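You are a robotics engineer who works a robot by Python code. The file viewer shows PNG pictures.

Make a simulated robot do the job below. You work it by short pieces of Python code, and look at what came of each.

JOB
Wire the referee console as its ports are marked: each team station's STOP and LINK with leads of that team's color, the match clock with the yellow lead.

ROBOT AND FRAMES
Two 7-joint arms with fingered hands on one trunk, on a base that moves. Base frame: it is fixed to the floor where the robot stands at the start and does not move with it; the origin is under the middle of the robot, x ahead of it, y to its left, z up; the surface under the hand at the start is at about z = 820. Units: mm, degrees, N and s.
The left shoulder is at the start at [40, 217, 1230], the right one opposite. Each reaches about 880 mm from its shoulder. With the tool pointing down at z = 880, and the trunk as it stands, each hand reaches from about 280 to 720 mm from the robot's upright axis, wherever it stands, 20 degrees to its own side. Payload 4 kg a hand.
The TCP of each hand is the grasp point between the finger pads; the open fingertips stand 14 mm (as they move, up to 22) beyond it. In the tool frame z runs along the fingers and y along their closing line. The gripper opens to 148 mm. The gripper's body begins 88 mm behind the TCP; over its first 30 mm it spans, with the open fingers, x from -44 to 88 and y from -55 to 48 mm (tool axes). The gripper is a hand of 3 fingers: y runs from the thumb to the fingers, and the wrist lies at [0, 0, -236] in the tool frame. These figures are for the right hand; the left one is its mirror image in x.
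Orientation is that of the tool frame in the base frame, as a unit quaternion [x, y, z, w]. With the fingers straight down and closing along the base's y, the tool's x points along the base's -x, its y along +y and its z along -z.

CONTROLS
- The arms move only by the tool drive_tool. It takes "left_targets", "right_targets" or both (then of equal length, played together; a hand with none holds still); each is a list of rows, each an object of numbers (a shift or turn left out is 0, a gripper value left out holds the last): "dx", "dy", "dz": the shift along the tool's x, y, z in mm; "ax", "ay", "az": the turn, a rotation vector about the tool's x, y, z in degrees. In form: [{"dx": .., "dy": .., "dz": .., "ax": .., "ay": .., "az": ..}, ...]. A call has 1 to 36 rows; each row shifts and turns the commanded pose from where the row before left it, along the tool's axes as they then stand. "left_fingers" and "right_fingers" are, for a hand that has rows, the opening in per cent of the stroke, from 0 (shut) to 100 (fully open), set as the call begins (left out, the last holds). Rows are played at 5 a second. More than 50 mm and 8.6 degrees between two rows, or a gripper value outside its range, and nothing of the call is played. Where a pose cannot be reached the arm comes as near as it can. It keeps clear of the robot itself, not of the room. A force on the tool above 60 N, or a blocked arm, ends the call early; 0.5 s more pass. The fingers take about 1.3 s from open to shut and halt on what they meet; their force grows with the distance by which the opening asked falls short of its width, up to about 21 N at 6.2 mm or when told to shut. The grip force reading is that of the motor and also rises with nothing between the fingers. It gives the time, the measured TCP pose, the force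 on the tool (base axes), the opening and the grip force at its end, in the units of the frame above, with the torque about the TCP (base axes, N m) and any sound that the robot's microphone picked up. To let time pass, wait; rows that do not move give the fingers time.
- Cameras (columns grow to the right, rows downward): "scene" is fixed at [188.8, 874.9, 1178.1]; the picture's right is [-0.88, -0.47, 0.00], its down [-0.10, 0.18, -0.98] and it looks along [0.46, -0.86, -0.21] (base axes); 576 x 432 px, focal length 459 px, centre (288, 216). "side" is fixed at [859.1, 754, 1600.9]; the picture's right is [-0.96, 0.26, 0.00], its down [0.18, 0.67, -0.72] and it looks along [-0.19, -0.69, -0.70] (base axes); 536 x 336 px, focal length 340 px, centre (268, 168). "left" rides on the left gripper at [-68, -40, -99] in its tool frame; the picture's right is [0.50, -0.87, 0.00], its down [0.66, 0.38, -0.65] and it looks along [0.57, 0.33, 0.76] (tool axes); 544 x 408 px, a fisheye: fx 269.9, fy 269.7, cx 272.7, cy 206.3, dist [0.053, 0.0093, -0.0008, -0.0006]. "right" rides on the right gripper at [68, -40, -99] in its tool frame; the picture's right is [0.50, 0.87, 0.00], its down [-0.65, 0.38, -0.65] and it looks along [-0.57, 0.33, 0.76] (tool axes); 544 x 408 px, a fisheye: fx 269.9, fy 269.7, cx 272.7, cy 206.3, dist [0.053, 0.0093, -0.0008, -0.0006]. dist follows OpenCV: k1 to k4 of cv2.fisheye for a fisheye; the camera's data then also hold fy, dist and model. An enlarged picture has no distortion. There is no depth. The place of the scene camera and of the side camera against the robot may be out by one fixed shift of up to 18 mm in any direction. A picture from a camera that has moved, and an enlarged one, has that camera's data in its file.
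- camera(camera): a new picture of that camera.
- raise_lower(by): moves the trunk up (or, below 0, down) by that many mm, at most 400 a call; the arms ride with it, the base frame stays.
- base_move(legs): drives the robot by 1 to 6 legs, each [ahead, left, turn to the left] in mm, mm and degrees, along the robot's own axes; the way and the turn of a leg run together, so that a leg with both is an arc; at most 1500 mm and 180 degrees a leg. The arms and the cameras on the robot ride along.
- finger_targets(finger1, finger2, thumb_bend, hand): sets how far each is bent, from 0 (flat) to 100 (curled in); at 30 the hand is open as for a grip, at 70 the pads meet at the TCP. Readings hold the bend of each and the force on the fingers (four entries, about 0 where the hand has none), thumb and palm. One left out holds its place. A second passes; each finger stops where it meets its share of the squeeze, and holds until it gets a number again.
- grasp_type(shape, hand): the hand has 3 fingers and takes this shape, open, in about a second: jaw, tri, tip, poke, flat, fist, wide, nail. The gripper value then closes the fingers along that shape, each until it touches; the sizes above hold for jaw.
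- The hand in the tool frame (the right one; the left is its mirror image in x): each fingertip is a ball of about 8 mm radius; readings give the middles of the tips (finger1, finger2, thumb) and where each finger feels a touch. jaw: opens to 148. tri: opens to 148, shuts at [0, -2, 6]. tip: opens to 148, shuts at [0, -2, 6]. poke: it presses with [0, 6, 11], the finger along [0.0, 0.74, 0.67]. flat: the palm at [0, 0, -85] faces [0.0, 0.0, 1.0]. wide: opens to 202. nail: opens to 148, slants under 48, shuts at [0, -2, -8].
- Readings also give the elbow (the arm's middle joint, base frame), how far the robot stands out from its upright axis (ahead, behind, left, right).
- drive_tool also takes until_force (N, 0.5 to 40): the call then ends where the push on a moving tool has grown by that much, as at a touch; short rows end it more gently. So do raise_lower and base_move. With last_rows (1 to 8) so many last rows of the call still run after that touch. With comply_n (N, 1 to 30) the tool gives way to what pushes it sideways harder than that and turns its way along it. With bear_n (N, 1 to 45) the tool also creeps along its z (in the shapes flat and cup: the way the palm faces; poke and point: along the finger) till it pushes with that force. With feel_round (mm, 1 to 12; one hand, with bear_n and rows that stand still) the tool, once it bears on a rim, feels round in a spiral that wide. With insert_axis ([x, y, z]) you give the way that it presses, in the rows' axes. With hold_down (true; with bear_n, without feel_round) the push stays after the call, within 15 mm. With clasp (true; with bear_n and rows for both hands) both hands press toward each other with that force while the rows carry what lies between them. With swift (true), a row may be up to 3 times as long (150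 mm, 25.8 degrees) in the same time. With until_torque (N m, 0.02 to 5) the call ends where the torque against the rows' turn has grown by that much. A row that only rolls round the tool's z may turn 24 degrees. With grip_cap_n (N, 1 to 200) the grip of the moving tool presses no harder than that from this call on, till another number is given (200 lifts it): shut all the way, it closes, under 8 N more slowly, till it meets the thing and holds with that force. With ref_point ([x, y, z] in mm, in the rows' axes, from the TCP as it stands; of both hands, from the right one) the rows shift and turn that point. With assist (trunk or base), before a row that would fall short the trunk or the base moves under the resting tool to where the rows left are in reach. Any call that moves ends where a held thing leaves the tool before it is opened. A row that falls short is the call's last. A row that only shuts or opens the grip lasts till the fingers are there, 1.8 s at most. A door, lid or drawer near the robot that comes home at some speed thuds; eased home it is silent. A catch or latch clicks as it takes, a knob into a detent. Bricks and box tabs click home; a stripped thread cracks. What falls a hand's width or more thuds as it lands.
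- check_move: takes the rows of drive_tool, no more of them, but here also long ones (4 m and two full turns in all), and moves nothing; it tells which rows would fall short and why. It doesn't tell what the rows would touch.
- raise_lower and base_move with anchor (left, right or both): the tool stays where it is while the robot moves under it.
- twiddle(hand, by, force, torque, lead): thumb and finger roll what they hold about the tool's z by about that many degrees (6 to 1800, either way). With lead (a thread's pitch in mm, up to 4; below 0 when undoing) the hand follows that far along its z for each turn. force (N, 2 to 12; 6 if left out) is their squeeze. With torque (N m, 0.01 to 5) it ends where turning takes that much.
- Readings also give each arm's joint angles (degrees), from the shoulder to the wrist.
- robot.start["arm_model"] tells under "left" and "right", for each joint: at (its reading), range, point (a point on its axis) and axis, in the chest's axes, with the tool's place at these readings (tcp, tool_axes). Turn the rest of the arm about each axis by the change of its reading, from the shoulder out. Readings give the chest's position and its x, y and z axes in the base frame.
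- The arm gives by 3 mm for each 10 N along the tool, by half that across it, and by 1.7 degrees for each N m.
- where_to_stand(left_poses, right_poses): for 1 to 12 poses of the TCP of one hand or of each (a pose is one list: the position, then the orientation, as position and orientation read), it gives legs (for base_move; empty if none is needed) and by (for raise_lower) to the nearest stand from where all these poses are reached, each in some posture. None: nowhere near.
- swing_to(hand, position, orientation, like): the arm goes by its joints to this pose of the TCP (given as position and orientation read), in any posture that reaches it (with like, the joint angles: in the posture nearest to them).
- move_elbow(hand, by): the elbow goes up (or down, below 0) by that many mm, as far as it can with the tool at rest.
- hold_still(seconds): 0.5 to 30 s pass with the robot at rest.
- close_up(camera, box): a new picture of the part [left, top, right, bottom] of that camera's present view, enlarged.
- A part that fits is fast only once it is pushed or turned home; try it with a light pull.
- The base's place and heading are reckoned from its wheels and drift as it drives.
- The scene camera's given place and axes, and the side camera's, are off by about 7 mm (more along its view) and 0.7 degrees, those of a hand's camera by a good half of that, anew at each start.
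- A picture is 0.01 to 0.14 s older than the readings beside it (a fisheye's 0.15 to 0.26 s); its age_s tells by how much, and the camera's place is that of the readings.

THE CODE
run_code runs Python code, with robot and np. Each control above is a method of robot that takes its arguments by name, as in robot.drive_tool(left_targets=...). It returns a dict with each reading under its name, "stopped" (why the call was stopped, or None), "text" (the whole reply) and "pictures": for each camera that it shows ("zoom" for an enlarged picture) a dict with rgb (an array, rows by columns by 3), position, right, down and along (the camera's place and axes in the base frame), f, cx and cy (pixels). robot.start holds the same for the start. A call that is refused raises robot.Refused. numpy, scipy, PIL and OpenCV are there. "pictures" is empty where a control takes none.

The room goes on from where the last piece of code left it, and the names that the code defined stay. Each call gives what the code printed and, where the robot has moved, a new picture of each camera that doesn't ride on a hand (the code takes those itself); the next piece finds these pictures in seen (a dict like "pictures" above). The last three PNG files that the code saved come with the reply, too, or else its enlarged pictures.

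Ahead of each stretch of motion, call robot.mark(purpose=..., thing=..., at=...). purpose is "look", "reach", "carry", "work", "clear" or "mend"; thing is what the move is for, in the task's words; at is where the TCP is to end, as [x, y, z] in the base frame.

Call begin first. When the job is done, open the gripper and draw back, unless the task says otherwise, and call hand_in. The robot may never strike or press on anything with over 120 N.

Request:
begin()

```text
The code runs in /workdir/runs/start0.
time: 0.0
left_position: [441.0, 100.6, 1162.0]
left_orientation: [0.0, 1.0, 0.0, -0.001]
left_ft_force: [-0.1, 0.7, 0.3]
left_torque: [0.03, 0.02, 0.01]
left_width: 147.7
left_grasp_force: 0.1
left_shape: jaw
left_bend: [30.0, 30.0, 30.0]
left_finger forces: [0.1, 0.0, 0.0, 0.0, 0.1, 0.0]
left_fingertips: [[-71.0, 40.5, 6.4], [71.6, 41.6, 6.2], [-0.1, -82.4, 5.8]]
left_joint angles: [111.2, 28.3, -87.0, 104.5, -109.9, 120.6, -53.0]
left_elbow: [354.2, 365.1, 1352.6]
right_position: [360.8, -273.8, 1129.5]
right_orientation: [0.0, 1.0, 0.001, -0.001]
right_ft_force: [-0.1, -0.4, -0.2]
right_torque: [0.0, 0.0, -0.02]
right_width: 148.0
right_grasp_force: 0.0
right_shape: jaw
right_bend: [30.0, 30.0, 30.0]
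right_finger forces: [0.1, 0.0, 0.1, 0.0, 0.0, 0.1]
right_fingertips: [[71.1, 40.9, 5.8], [-72.2, 41.4, 6.6], [-0.2, -82.3, 5.6]]
right_joint angles: [-20.0, 141.3, 22.8, 127.2, -70.9, 69.3, 117.1]
right_elbow: [164.8, -437.3, 1495.9]
trunk travel left (down, up): [-400.0, 106.0]
robot x, y, heading: [-0.4, -1.3, -0.0]
stands out: [536.0, 276.0, 423.0, 514.0]
chest position: [4.6, -1.0, 1229.0]
chest axes: [[1.0, 0.0, -0.0039], [0.0, 1.0, 0.0006], [0.0039, -0.0006, 1.0]]
at 0 s; pictures: scene, side
```

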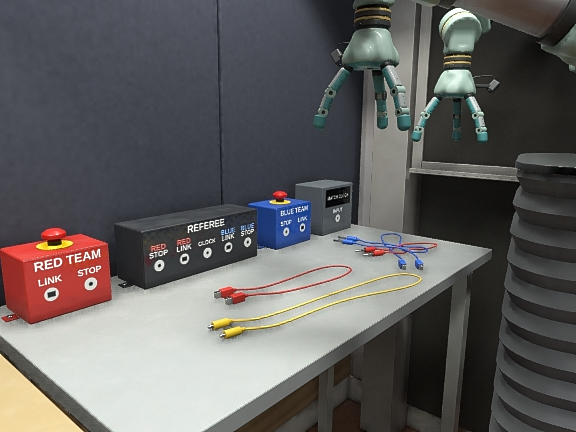

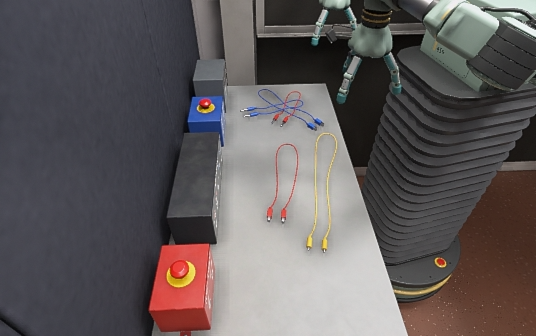

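```python
from PIL import Image
import json
print(robot.start.keys())
print(robot.start['arm_model'])
for k,v in robot.start['pictures'].items():
    print(k,{a:b for a,b in v.items() if a!='rgb'})
def zoom(cam,box,name):
    r=robot.close_up(camera=cam,box=box)
    p=r['pictures']['zoom']
    Image.fromarray(p['rgb']).save(name+'.png')
    print(name,p['rgb'].shape,{a:b for a,b in p.items() if a!='rgb'})
    return p
z1=zoom('scene',[0,220,144,328],'z1')
z2=zoom('scene',[130,195,274,303],'z2')
z3=zoom('scene',[240,170,384,278],'z3')
```

```text
dict_keys(['stopped', 'text', 'time', 'left_position', 'left_orientation', 'left_ft_force', 'left_torque', 'left_width', 'left_grasp_force', 'left_shape', 'left_bend', 'left_finger forces', 'left_fingertips', 'left_joint angles', 'left_elbow', 'right_position', 'right_orientation', 'right_ft_force', 'right_torque', 'right_width', 'right_grasp_force', 'right_shape', 'right_bend', 'right_finger forces', 'right_fingertips', 'right_joint angles', 'right_elbow', 'trunk travel left (down, up)', 'robot x, y, heading', 'stands out', 'chest position', 'chest axes', 'pictures', 'arm_model'])
{'left': {'at': [111.19, 28.31, -87.05, 104.54, -109.91, 120.58, -53.05], 'range': [[-66.0, 170.0], [-23.0, 147.0], [-147.0, 147.0], [2.0, 144.0], [-164.0, 164.0], [-164.0, 164.0], [-172.0, 172.0]], 'point': [[35.2, 147.2, 0.9], [35.2, 217.3, 0.8], [125.0, 269.3, 36.0], [347.2, 364.2, 124.8], [392.3, 285.1, 147.7], [430.6, 101.9, 172.9], [431.0, 101.8, 117.9]], 'axis': [[0.0, -1.0, 0.0006], [-0.3651, 0.0006, 0.931], [-0.8196, -0.4744, -0.3212], [0.3874, -0.0459, -0.9208], [-0.2029, 0.97, -0.1337], [0.5165, 0.693, 0.503], [-0.0069, 0.0011, 1.0]], 'slides': [False, False, False, False, False, False, False], 'tcp': [432.2, 101.6, -62.7], 'tool_axes': [[-1.0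, -0.0009, -0.0069], [-0.0008, 1.0, -0.0011], [0.0069, -0.0011, -1.0]]}, 'right': {'at': [-20.04, 141.33, 22.79, 127.16, -70.9, 69.25, 117.09], 'range': [[-66.0, 170.0], [-23.0, 147.0], [-147.0, 147.0], [2.0, 144.0], [-164.0, 164.0], [-164.0, 164.0], [-172.0, 172.0]], 'point': [[35.2, -145.6, 1.1], [35.2, -215.8, 1.1], [64.2, -284.2, 81.6], [160.4, -434.8, 267.0], [237.0, -389.3, 237.5], [349.7, -272.5, 140.9], [350.1, -272.5, 85.9]], 'axis': [[0.0, -1.0, 0.0006], [-0.9408, 0.0002, 0.3389], [0.2646, -0.6244, 0.7349], [-0.1692, 0.7202, 0.6728], [0.5967, 0.6182, -0.5116], [-0.3913, 0.771, -0.5025], [0.0066, 0.0004, -1.0]], 'slides': [False, False, False, False, False, False, False], 'tcp': [351.3, -272.4, -94.8], 'tool_axes': [[-1.0, -0.0003, -0.0066], [-0.0003, 1.0, 0.0004], [0.0066, 0.0004, -1.0]]}}
scene {'position': array([ 188.8,  874.9, 1178.1]), 'right': array([-0.8812, -0.4728,  0.    ]), 'down': array([-0.0974,  0.1815, -0.9786]), 'along': array([ 0.4627, -0.8623, -0.2059]), 'f': 459.2, 'cx': 288.0, 'cy': 216.0, 'age_s': 0.048}
right {'position': array([ 292.6, -313.7, 1229.9]), 'right': array([-0.4994,  0.8664,  0.0025]), 'down': array([0.6565, 0.3765, 0.6537]), 'along': array([ 0.5654,  0.3282, -0.7567]), 'f': 269.9, 'cx': 272.7, 'cy': 206.3, 'fy': 269.7, 'dist': array([ 0.053 ,  0.0093, -0.0008, -0.0006]), 'model': 'fisheye', 'age_s': 0.18}
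left {'position': array([ 511. ,   61. , 1260.9]), 'right': array([-5.006e-01, -8.657e-01,  7.000e-04]), 'down': array([-0.6549,  0.3791,  0.6537]), 'along': array([-0.5662,  0.3268, -0.7567]), 'f': 269.9, 'cx': 272.7, 'cy': 206.3, 'fy': 269.7, 'dist': array([ 0.053 ,  0.0093, -0.0008, -0.0006]), 'model': 'fisheye', 'age_s': 0.228}
side {'position': array([ 859.1,  754. , 1600.9]), 'right': array([-0.9643,  0.2647,  0.    ]), 'down': array([ 0.1847,  0.6728, -0.7164]), 'along': array([-0.1896, -0.6908, -0.6977]), 'f': 339.8, 'cx': 268.0, 'cy': 168.0, 'age_s': 0.039}
z1 (432, 576, 3) {'position': array([ 188.8,  874.9, 1178.1]), 'right': array([-0.8812, -0.4728,  0.    ]), 'down': array([-0.0974,  0.1815, -0.9786]), 'along': array([ 0.4627, -0.8623, -0.2059]), 'f': 1836.8, 'cx': 1152.0, 'cy': -16.0, 'age_s': 0.048}
z2 (432, 576, 3) {'position': array([ 188.8,  874.9, 1178.1]), 'right': array([-0.8812, -0.4728,  0.    ]), 'down': array([-0.0974,  0.1815, -0.9786]), 'along': array([ 0.4627, -0.8623, -0.2059]), 'f': 1836.8, 'cx': 632.0, 'cy': 84.0, 'age_s': 0.048}
z3 (432, 576, 3) {'position': array([ 188.8,  874.9, 1178.1]), 'right': array([-0.8812, -0.4728,  0.    ]), 'down': array([-0.0974,  0.1815, -0.9786]), 'along': array([ 0.4627, -0.8623, -0.2059]), 'f': 1836.8, 'cx': 192.0, 'cy': 184.0, 'age_s': 0.048}
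at 0 s; pictures: z1.png, z2.png, z3.png
```

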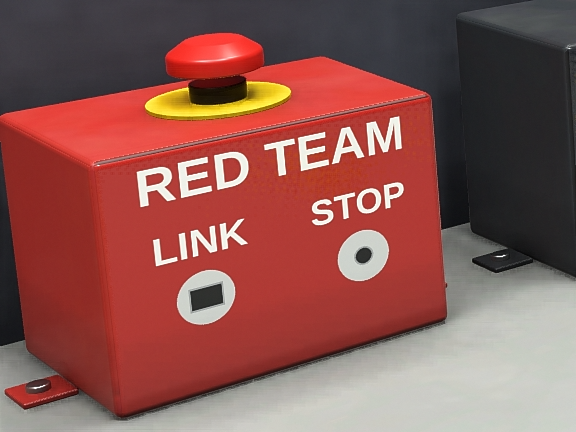

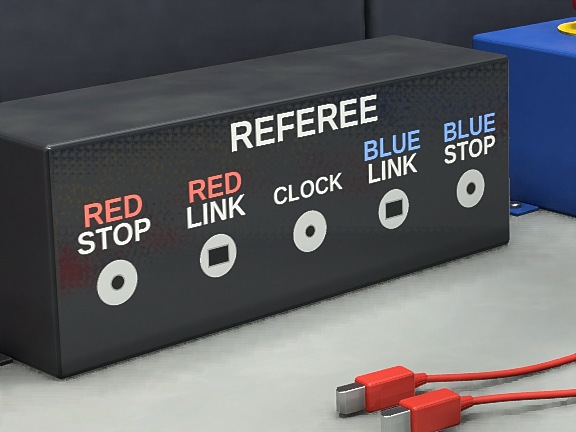

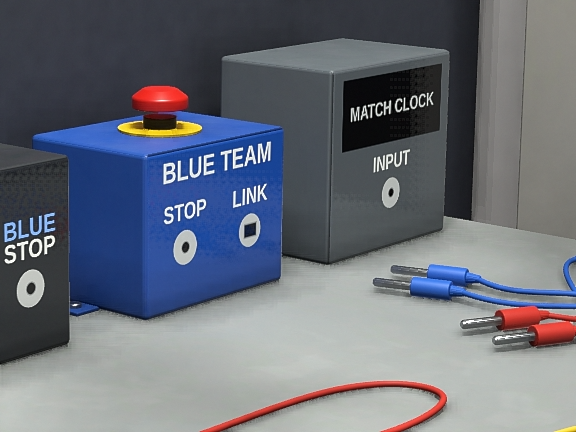

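```python
z4=zoom('scene',[330,210,450,300],'z4')
z5=zoom('scene',[190,270,286,342],'z5')
z6=zoom('side',[230,75,340,145],'z6')
```

```text
z4 (432, 576, 3) {'position': array([ 188.8,  874.9, 1178.1]), 'right': array([-0.8812, -0.4728,  0.    ]), 'down': array([-0.0974,  0.1815, -0.9786]), 'along': array([ 0.4627, -0.8623, -0.2059]), 'f': 2204.2, 'cx': -201.6, 'cy': 28.8, 'age_s': 0.048}
z5 (432, 576, 3) {'position': array([ 188.8,  874.9, 1178.1]), 'right': array([-0.8812, -0.4728,  0.    ]), 'down': array([-0.0974,  0.1815, -0.9786]), 'along': array([ 0.4627, -0.8623, -0.2059]), 'f': 2755.2, 'cx': 588.0, 'cy': -324.0, 'age_s': 0.048}
z6 (336, 536, 3) {'position': array([ 859.1,  754. , 1600.9]), 'right': array([-0.9643,  0.2647,  0.    ]), 'down': array([ 0.1847,  0.6728, -0.7164]), 'along': array([-0.1896, -0.6908, -0.6977]), 'f': 1630.9, 'cx': 186.4, 'cy': 446.4, 'age_s': 0.039}
at 0 s; pictures: z4.png, z5.png, z6.png
```

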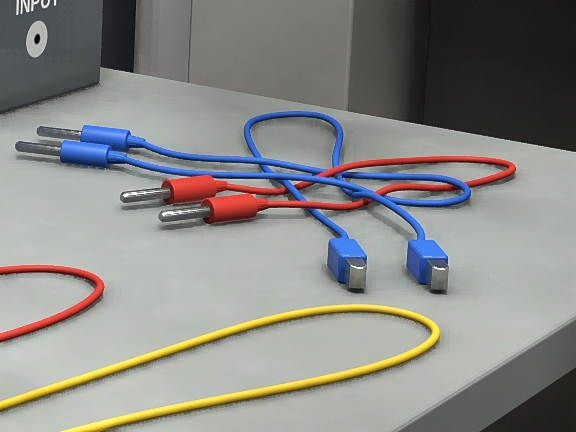

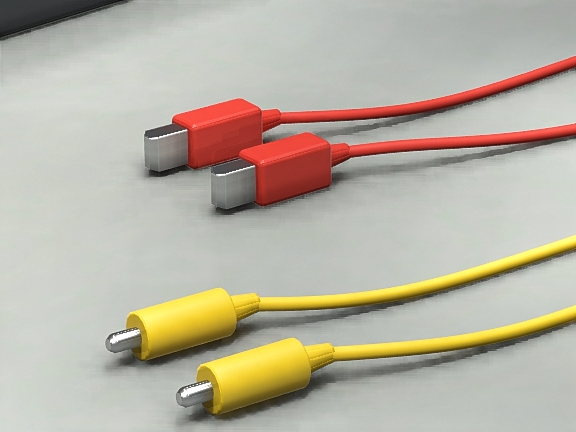

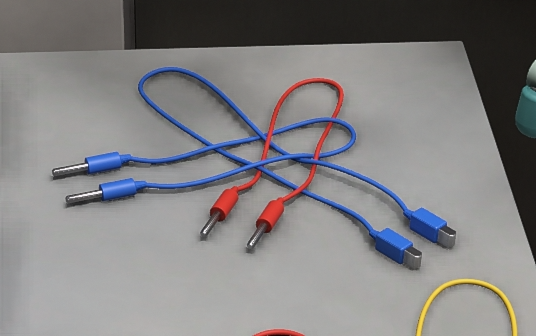

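```python
for h in ['left','right']:
    r=robot.camera(camera=h)
    Image.fromarray(r['pictures'][h]['rgb']).resize((1088,816),Image.LANCZOS).save(h+'.png')
z7=zoom('side',[240,120,380,260],'z7')
```

```text
z7 (336, 536, 3) {'position': array([ 859.1,  754. , 1600.9]), 'right': array([-0.9643,  0.2647,  0.    ]), 'down': array([ 0.1847,  0.6728, -0.7164]), 'along': array([-0.1896, -0.6908, -0.6977]), 'f': 815.5, 'cx': 167.2, 'cy': 115.2, 'age_s': 0.039}
at 0 s; pictures: left.png, right.png, z7.png
```

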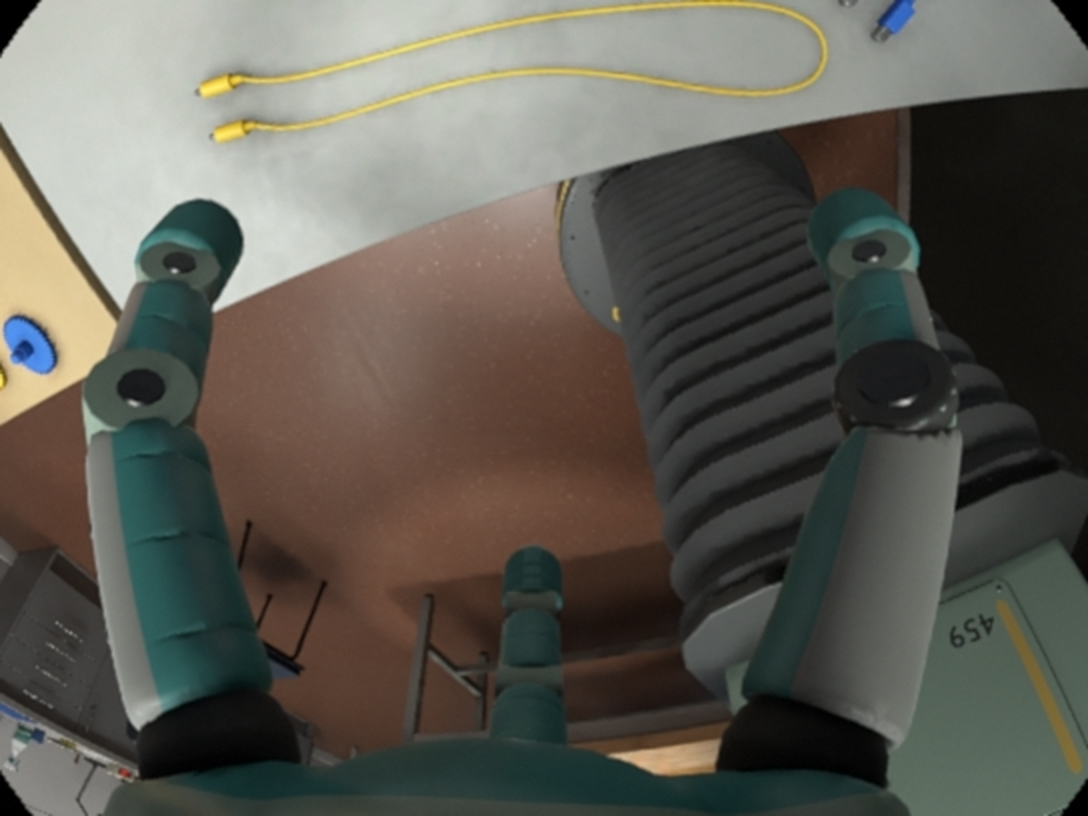

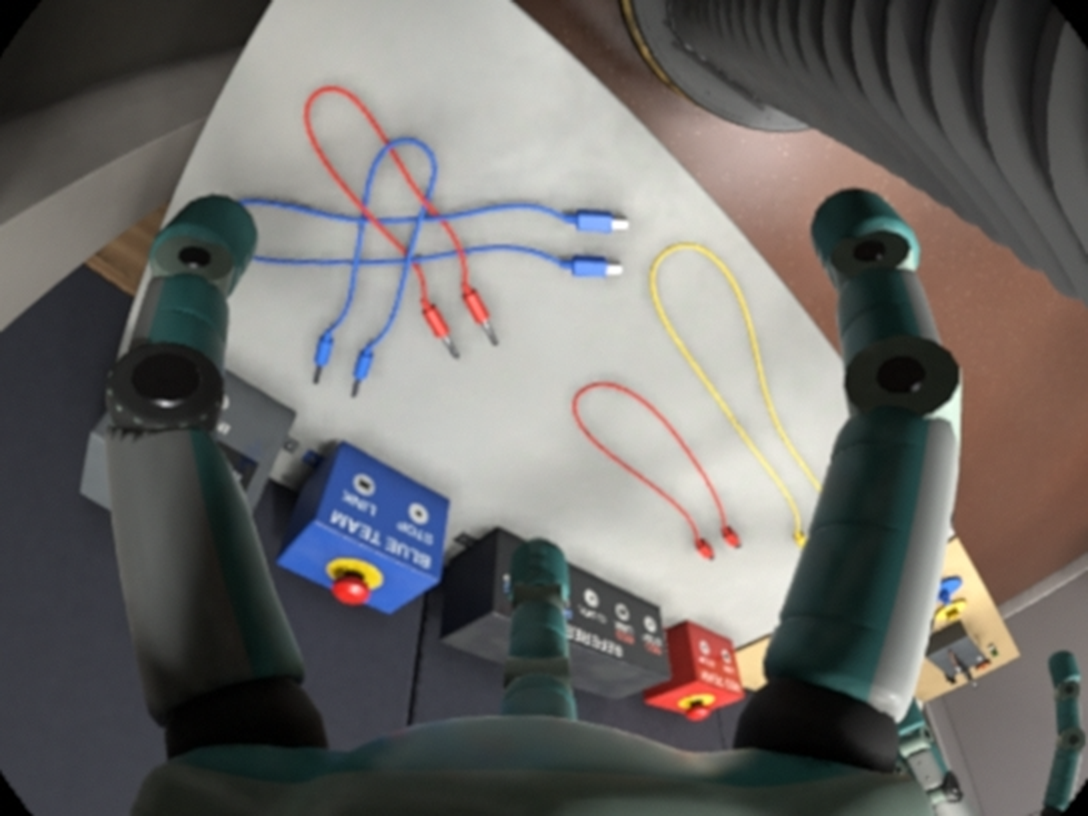

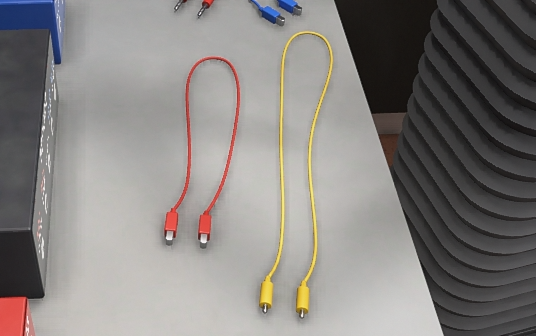

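```python
def zoomb(cam,c,w,name,scale=2):
    ar={'scene':432/576,'side':336/536,'left':.75,'right':.75}[cam]
    box=[c[0]-w/2,c[1]-w*ar/2,c[0]+w/2,c[1]+w*ar/2]
    r=robot.close_up(camera=cam,box=box)
    p=r['pictures']['zoom']
    im=Image.fromarray(p['rgb'])
    if scale!=1: im=im.resize((im.width*scale,im.height*scale),Image.LANCZOS)
    im.save(name+'.png')
    q=dict(p); 
    q['f']=p['f']*scale; q['cx']=(p['cx']+0.5)*scale-0.5 if False else p['cx']*scale; q['cy']=p['cy']*scale
    q['rgb']=np.array(im)
    return q
a1=zoomb('scene',(228,296),48,'a1')
a2=zoomb('scene',(52,293),40,'a2')
a3=zoomb('side',(277,215),48,'a3')
```

```text
at 0 s; pictures: a1.png, a2.png, a3.png
```

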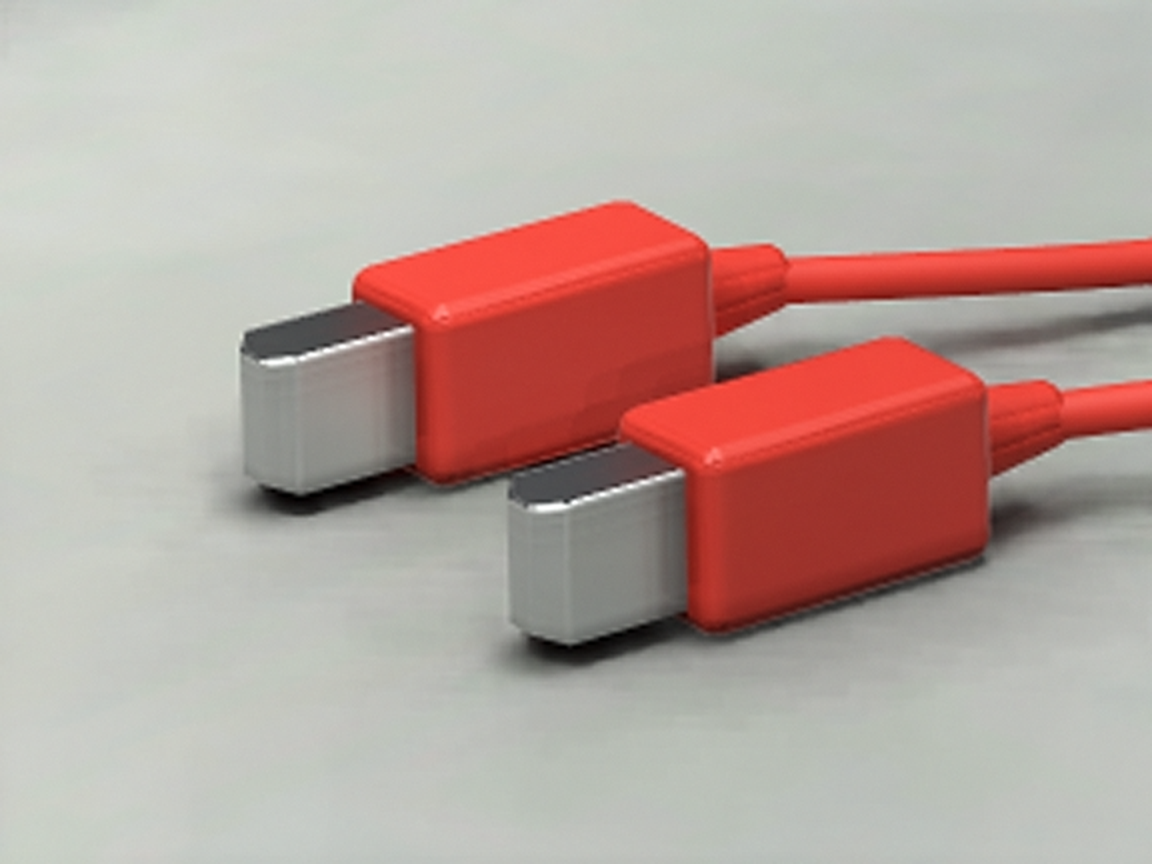

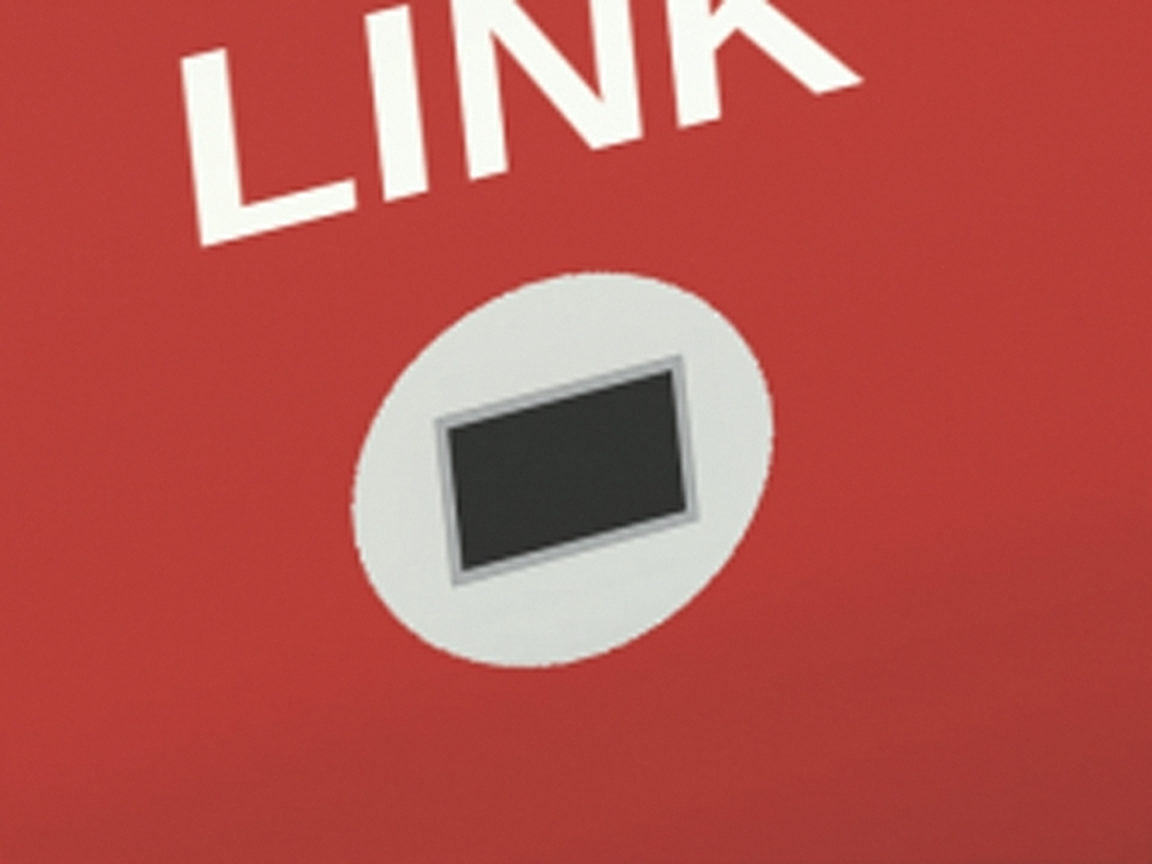

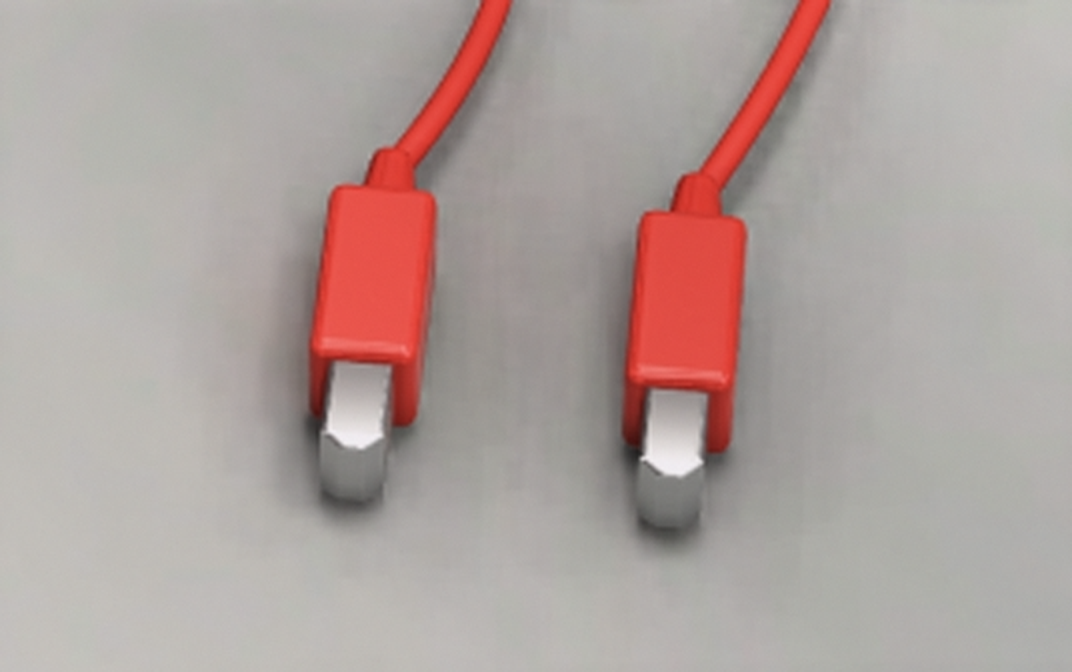

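```python
import cv2
from scipy.spatial.transform import Rotation as Rot
from scipy.optimize import least_squares
np.set_printoptions(precision=2,suppress=True,linewidth=160)
b1=zoomb('right',(190,245),90,'b1')
b2=zoomb('right',(325,312),110,'b2')
b3=zoomb('right',(235,150),190,'b3')
for b in (b1,b2,b3): print({a:c for a,c in b.items() if a!='rgb'})
```

```text
{'position': array([ 292.6, -313.7, 1229.9]), 'right': array([-0.5 ,  0.87,  0.  ]), 'down': array([0.66, 0.38, 0.65]), 'along': array([ 0.57,  0.33, -0.76]), 'f': 2895.6, 'cx': 1493.6, 'cy': 92.4, 'age_s': 0.18}
{'position': array([ 292.6, -313.7, 1229.9]), 'right': array([-0.5 ,  0.87,  0.  ]), 'down': array([0.66, 0.38, 0.65]), 'along': array([ 0.57,  0.33, -0.76]), 'f': 2330.2, 'cx': 25.2, 'cy': -467.0, 'age_s': 0.18}
{'position': array([ 292.6, -313.7, 1229.9]), 'right': array([-0.5 ,  0.87,  0.  ]), 'down': array([0.66, 0.38, 0.65]), 'along': array([ 0.57,  0.33, -0.76]), 'f': 1368.4, 'cx': 773.4, 'cy': 875.4, 'age_s': 0.18}
at 0 s; pictures: b1.png, b2.png, b3.png
```

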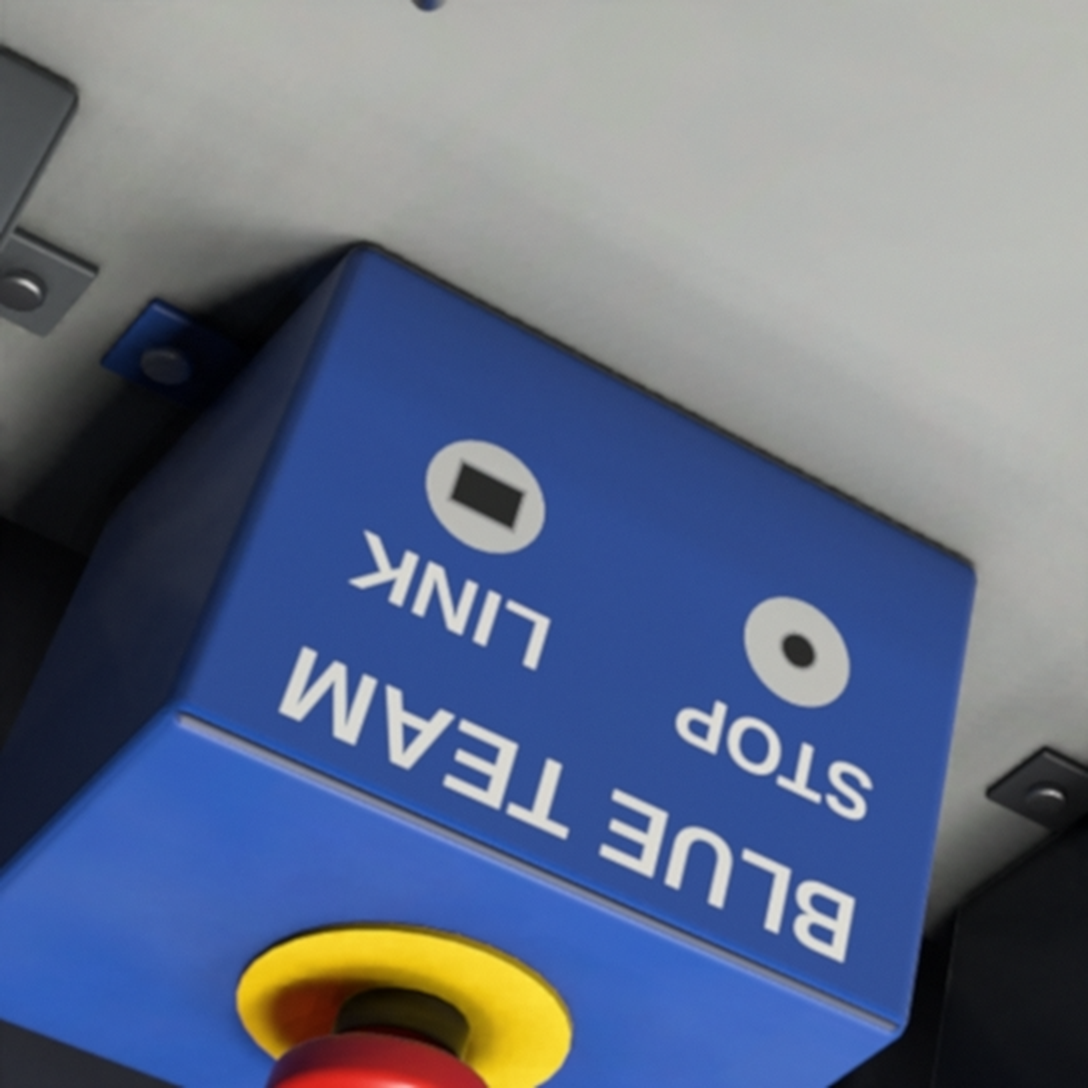

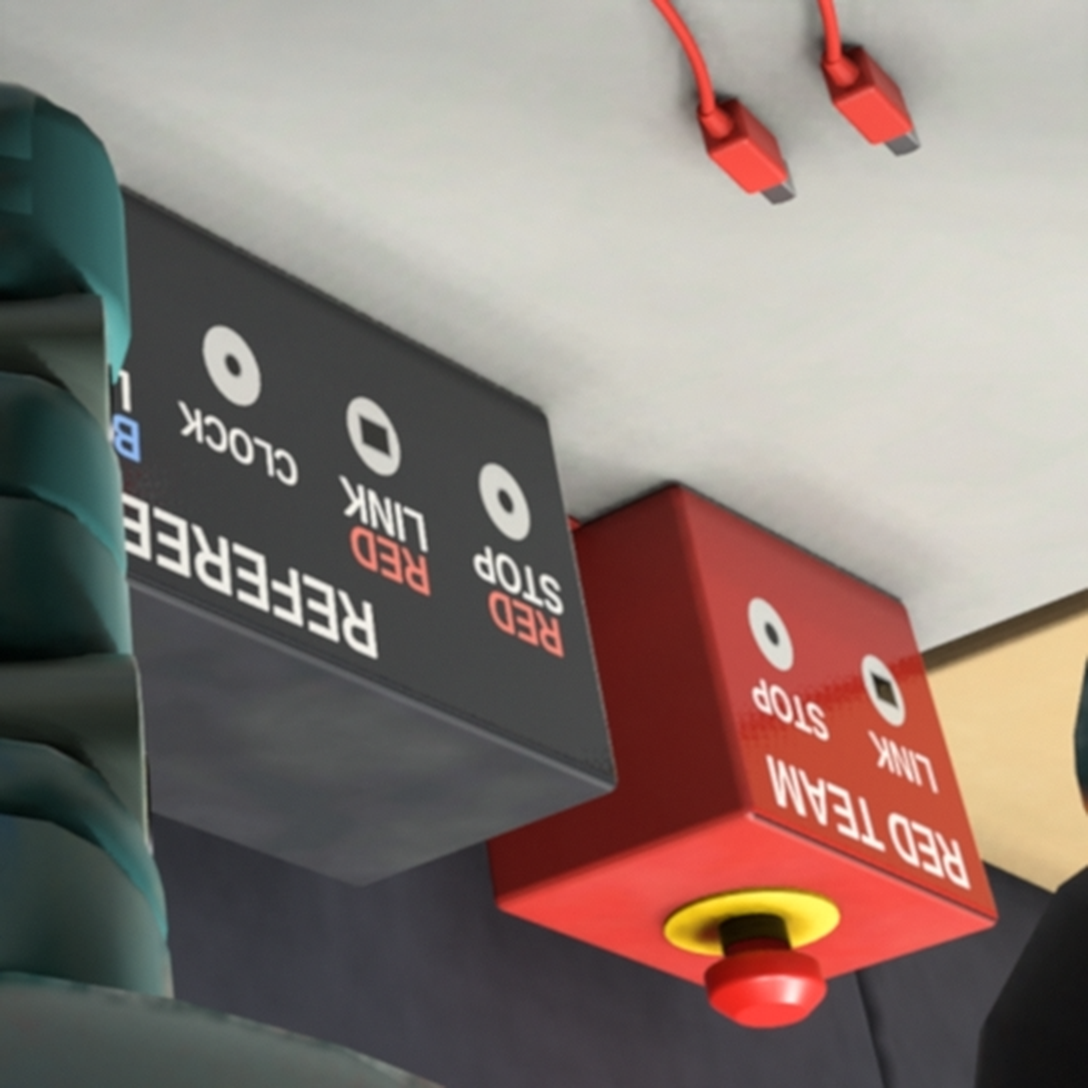

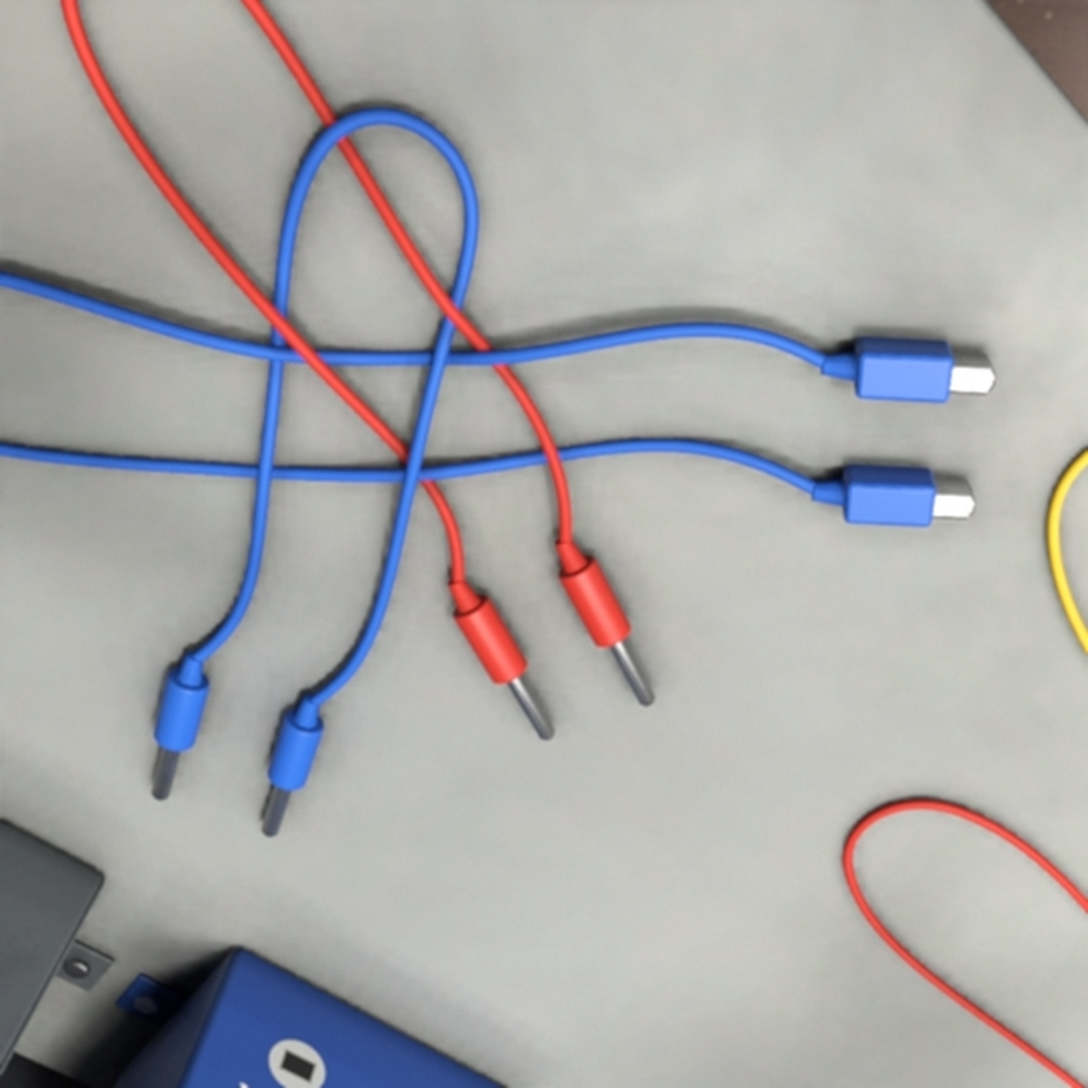

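```python
def camR(p): return np.array([p['right'],p['down'],p['along']]).T
def ray(p,u,v):
    if p.get('model')=='fisheye':
        K=np.array([[p['f'],0,p['cx']],[0,p['fy'],p['cy']],[0,0,1]])
        x=cv2.fisheye.undistortPoints(np.array([[[u,v]]],float),K,np.array(p['dist'],float))[0,0]
        d=np.array([x[0],x[1],1])
    else: d=np.array([(u-p['cx'])/p['f'],(v-p['cy'])/p['f'],1])
    d=camR(p)@d
    return np.array(p['position'],float),d/np.linalg.norm(d)
def proj(p,X):
    c=camR(p).T@(np.array(X,float)-p['position'])
    if p.get('model')=='fisheye':
        r=np.hypot(c[0],c[1]); th=np.arctan2(r,c[2]); k=p['dist']
        td=th*(1+k[0]*th**2+k[1]*th**4+k[2]*th**6+k[3]*th**8)
        return np.array([p['cx']+p['f']*td*c[0]/r,p['cy']+p['fy']*td*c[1]/r])
    return np.array([p['cx']+p['f']*c[0]/c[2],p['cy']+p['f']*c[1]/c[2]])
def tri(rs):
    A=np.zeros((3,3));b=np.zeros(3)
    for o,d in rs:
        M=np.eye(3)-np.outer(d,d);A+=M;b+=M@o
    X=np.linalg.solve(A,b)
    return X,[float(np.linalg.norm(np.cross(X-o,d))) for o,d in rs]
def onz(p,u,v,z):
    o,d=ray(p,u,v); return o+d*(z-o[2])/d[2]
def disc(p,u,v,R,thr=None,show=False):
    im=p['rgb'].astype(float); g=im.min(2)
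    u0,v0=int(max(0,u-R)),int(max(0,v-R))
    sub=g[v0:int(v+R),u0:int(u+R)]
    hi=np.percentile(sub,92); lo=np.median(np.r_[sub[0],sub[-1],sub[:,0],sub[:,-1]])
    t=(hi+lo)/2 if thr is None else thr
    s=4
    big=cv2.resize(sub,None,fx=s,fy=s,interpolation=cv2.INTER_CUBIC)
    cs,_=cv2.findContours((big>t).astype(np.uint8),cv2.RETR_EXTERNAL,cv2.CHAIN_APPROX_NONE)
    cs=[c for c in cs if cv2.pointPolygonTest(c,((u-u0)*s,(v-v0)*s),False)>=0]
    c=max(cs,key=cv2.contourArea)
    e=cv2.fitEllipse(c)
    ctr=(np.array(e[0])+0.5)/s+[u0,v0]
    return ctr,np.array(e[1])/s
obs={}  # name -> list of (camkey,pic,uv)
def add(n,key,p,uv): obs.setdefault(n,[]).append((key,p,np.array(uv,float)))
for n,p,uv,R in [('rL',z1,(206,297),40),('rS',z1,(363,255),36),('cRS',z2,(117,282),30),('cRL',z2,(218,255),28),('cC',z2,(310,231),27),('cBL',z2,(394,208),26),('cBS',z2,(471,188),25),('bS',z3,(185,247),24),('bL',z3,(250,231),23),('kI',z3,(390,192),21)]:
    c,ax=disc(p,*uv,R); add(n,'scene',p,c); print(n,c,ax)
for n,p,uv,R in [('bL',b1,(486,496),75),('bS',b1,(797,651),70),('cC',b2,(232,365),50),('cRL',b2,(373,435),48),('cRS',b2,(504,501),46),('rS',b2,(771,634),44),('rL',b2,(884,690),42)]:
    c,ax=disc(p,*uv,R); add(n,'right0',p,c); print(n,c,ax)
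for n,o in obs.items():
    if len(o)>1: print(n,*tri([ray(p,*uv) for k,p,uv in o]))
```

```text
rL [206.15 297.25] [50.48 61.85]
rS [363.29 255.43] [46.16 55.57]
cRS [117.26 282.5 ] [37.96 47.3 ]
cRL [218.19 255.64] [34.55 44.58]
cC [309.93 231.21] [31.69 42.42]
cBL [393.64 208.92] [28.92 40.42]
cBS [470.58 188.42] [26.72 38.66]
bS [185.09 247.33] [22.52 35.25]
bL [249.69 230.14] [20.62 33.84]
kI [390.73 192.57] [16.95 30.81]
bL [485.36 496.92] [100.05 129.56]
bS [796.89 652.11] [ 90.94 121.69]
cC [231.9  365.91] [47.22 85.44]
cRL [373.57 436.47] [42.8  83.63]
cRS [504.64 501.81] [39.09 81.98]
rS [770.8  634.43] [31.82 78.27]
rL [883.29 690.37] [29.33 77.7 ]
rL [904.49 403.18 869.81] [10.961674431256187, 10.961674431256169]
rS [888.92 334.65 869.92] [10.503091838935356, 10.503091838935292]
cRS [856.34 191.12 870.09] [9.608334471424342, 9.60833447142417]
cRL [842.12 128.58 870.17] [9.225337201521926, 9.22533720152166]
cC [827.93  66.13 870.25] [8.841451641895885, 8.841451641895794]
bS [ 767.1  -201.57  870.54] [7.249006435796954, 7.249006435796746]
bL [ 751.66 -269.71  870.59] [6.856500841874687, 6.8565008418745785]
at 0 s; pictures: none, as the robot has not moved
```

```python
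c1=zoomb('side',(190,275),130,'c1')
c2=zoomb('side',(215,110),130,'c2')
c3=zoomb('left',(112,55),60,'c3')
```

```text
at 0 s; pictures: c1.png, c2.png, c3.png
```

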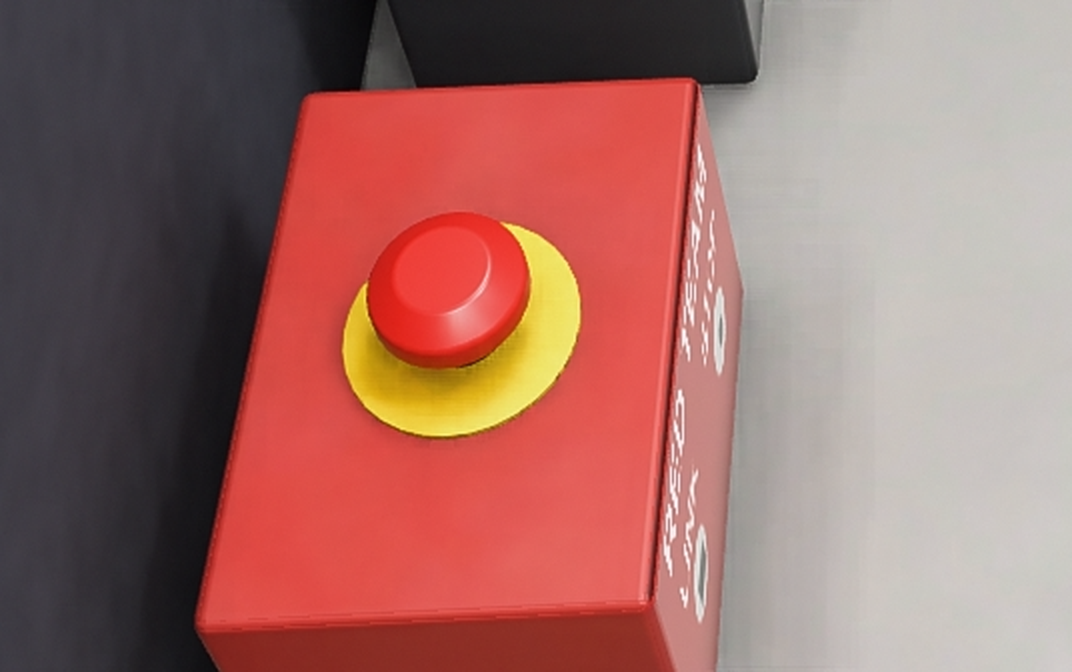

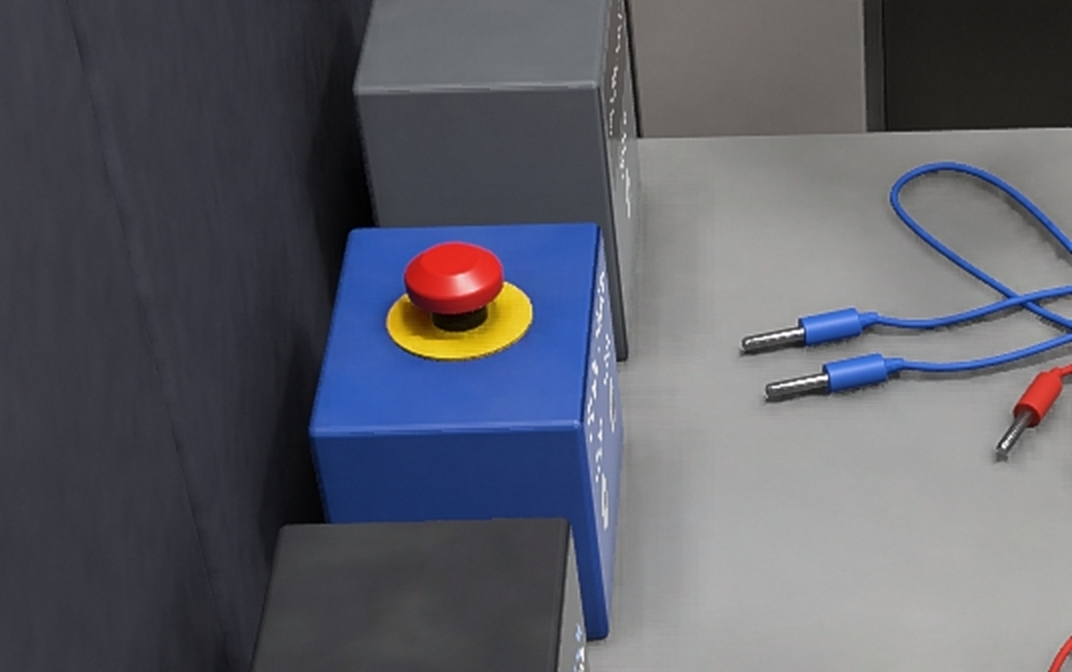

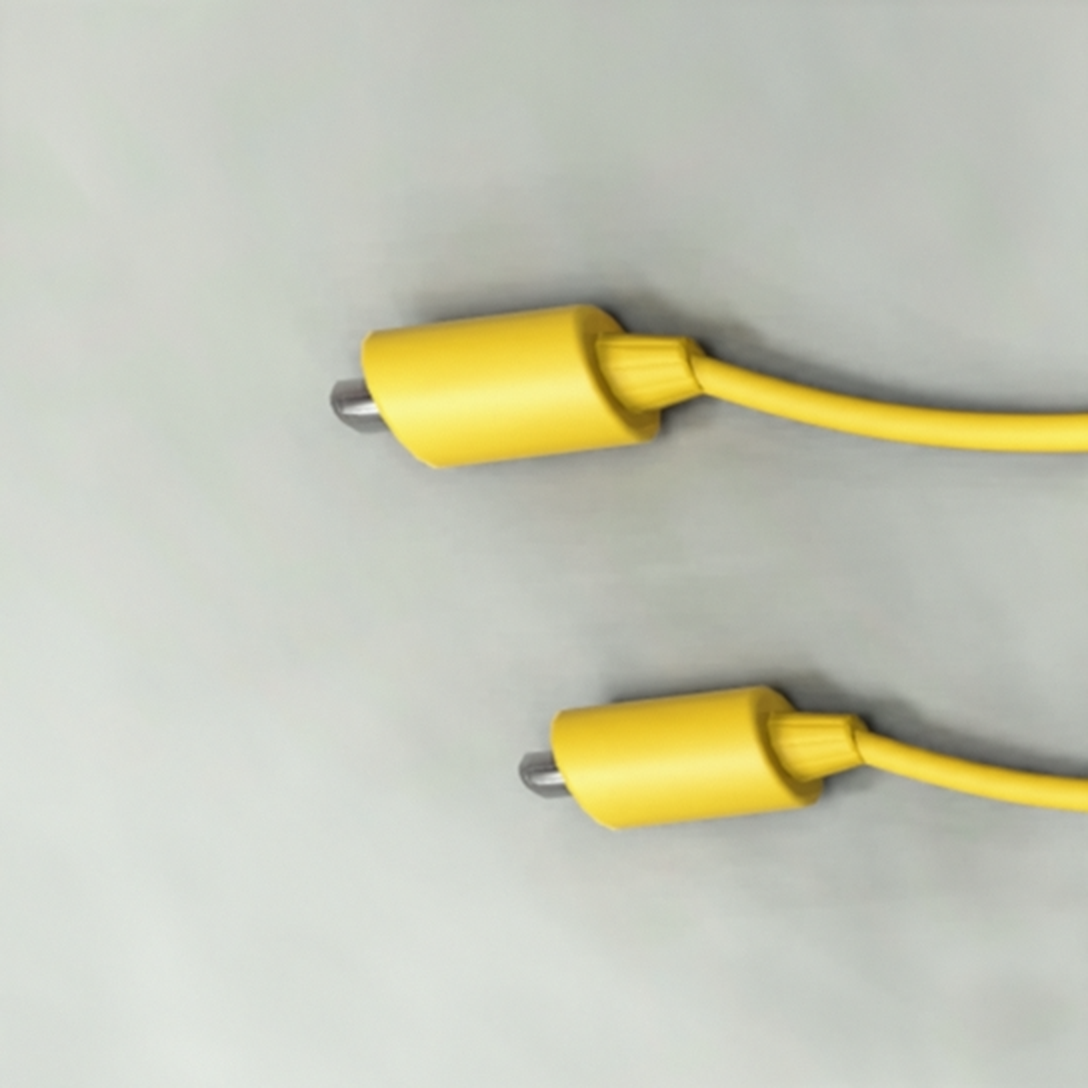

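```python
c4=zoomb('side',(300,228),100,'c4')
c5=zoomb('side',(284,113),96,'c5')
c6=zoomb('scene',(380,252),100,'c6')
```

```text
at 0 s; pictures: c4.png, c5.png, c6.png
```

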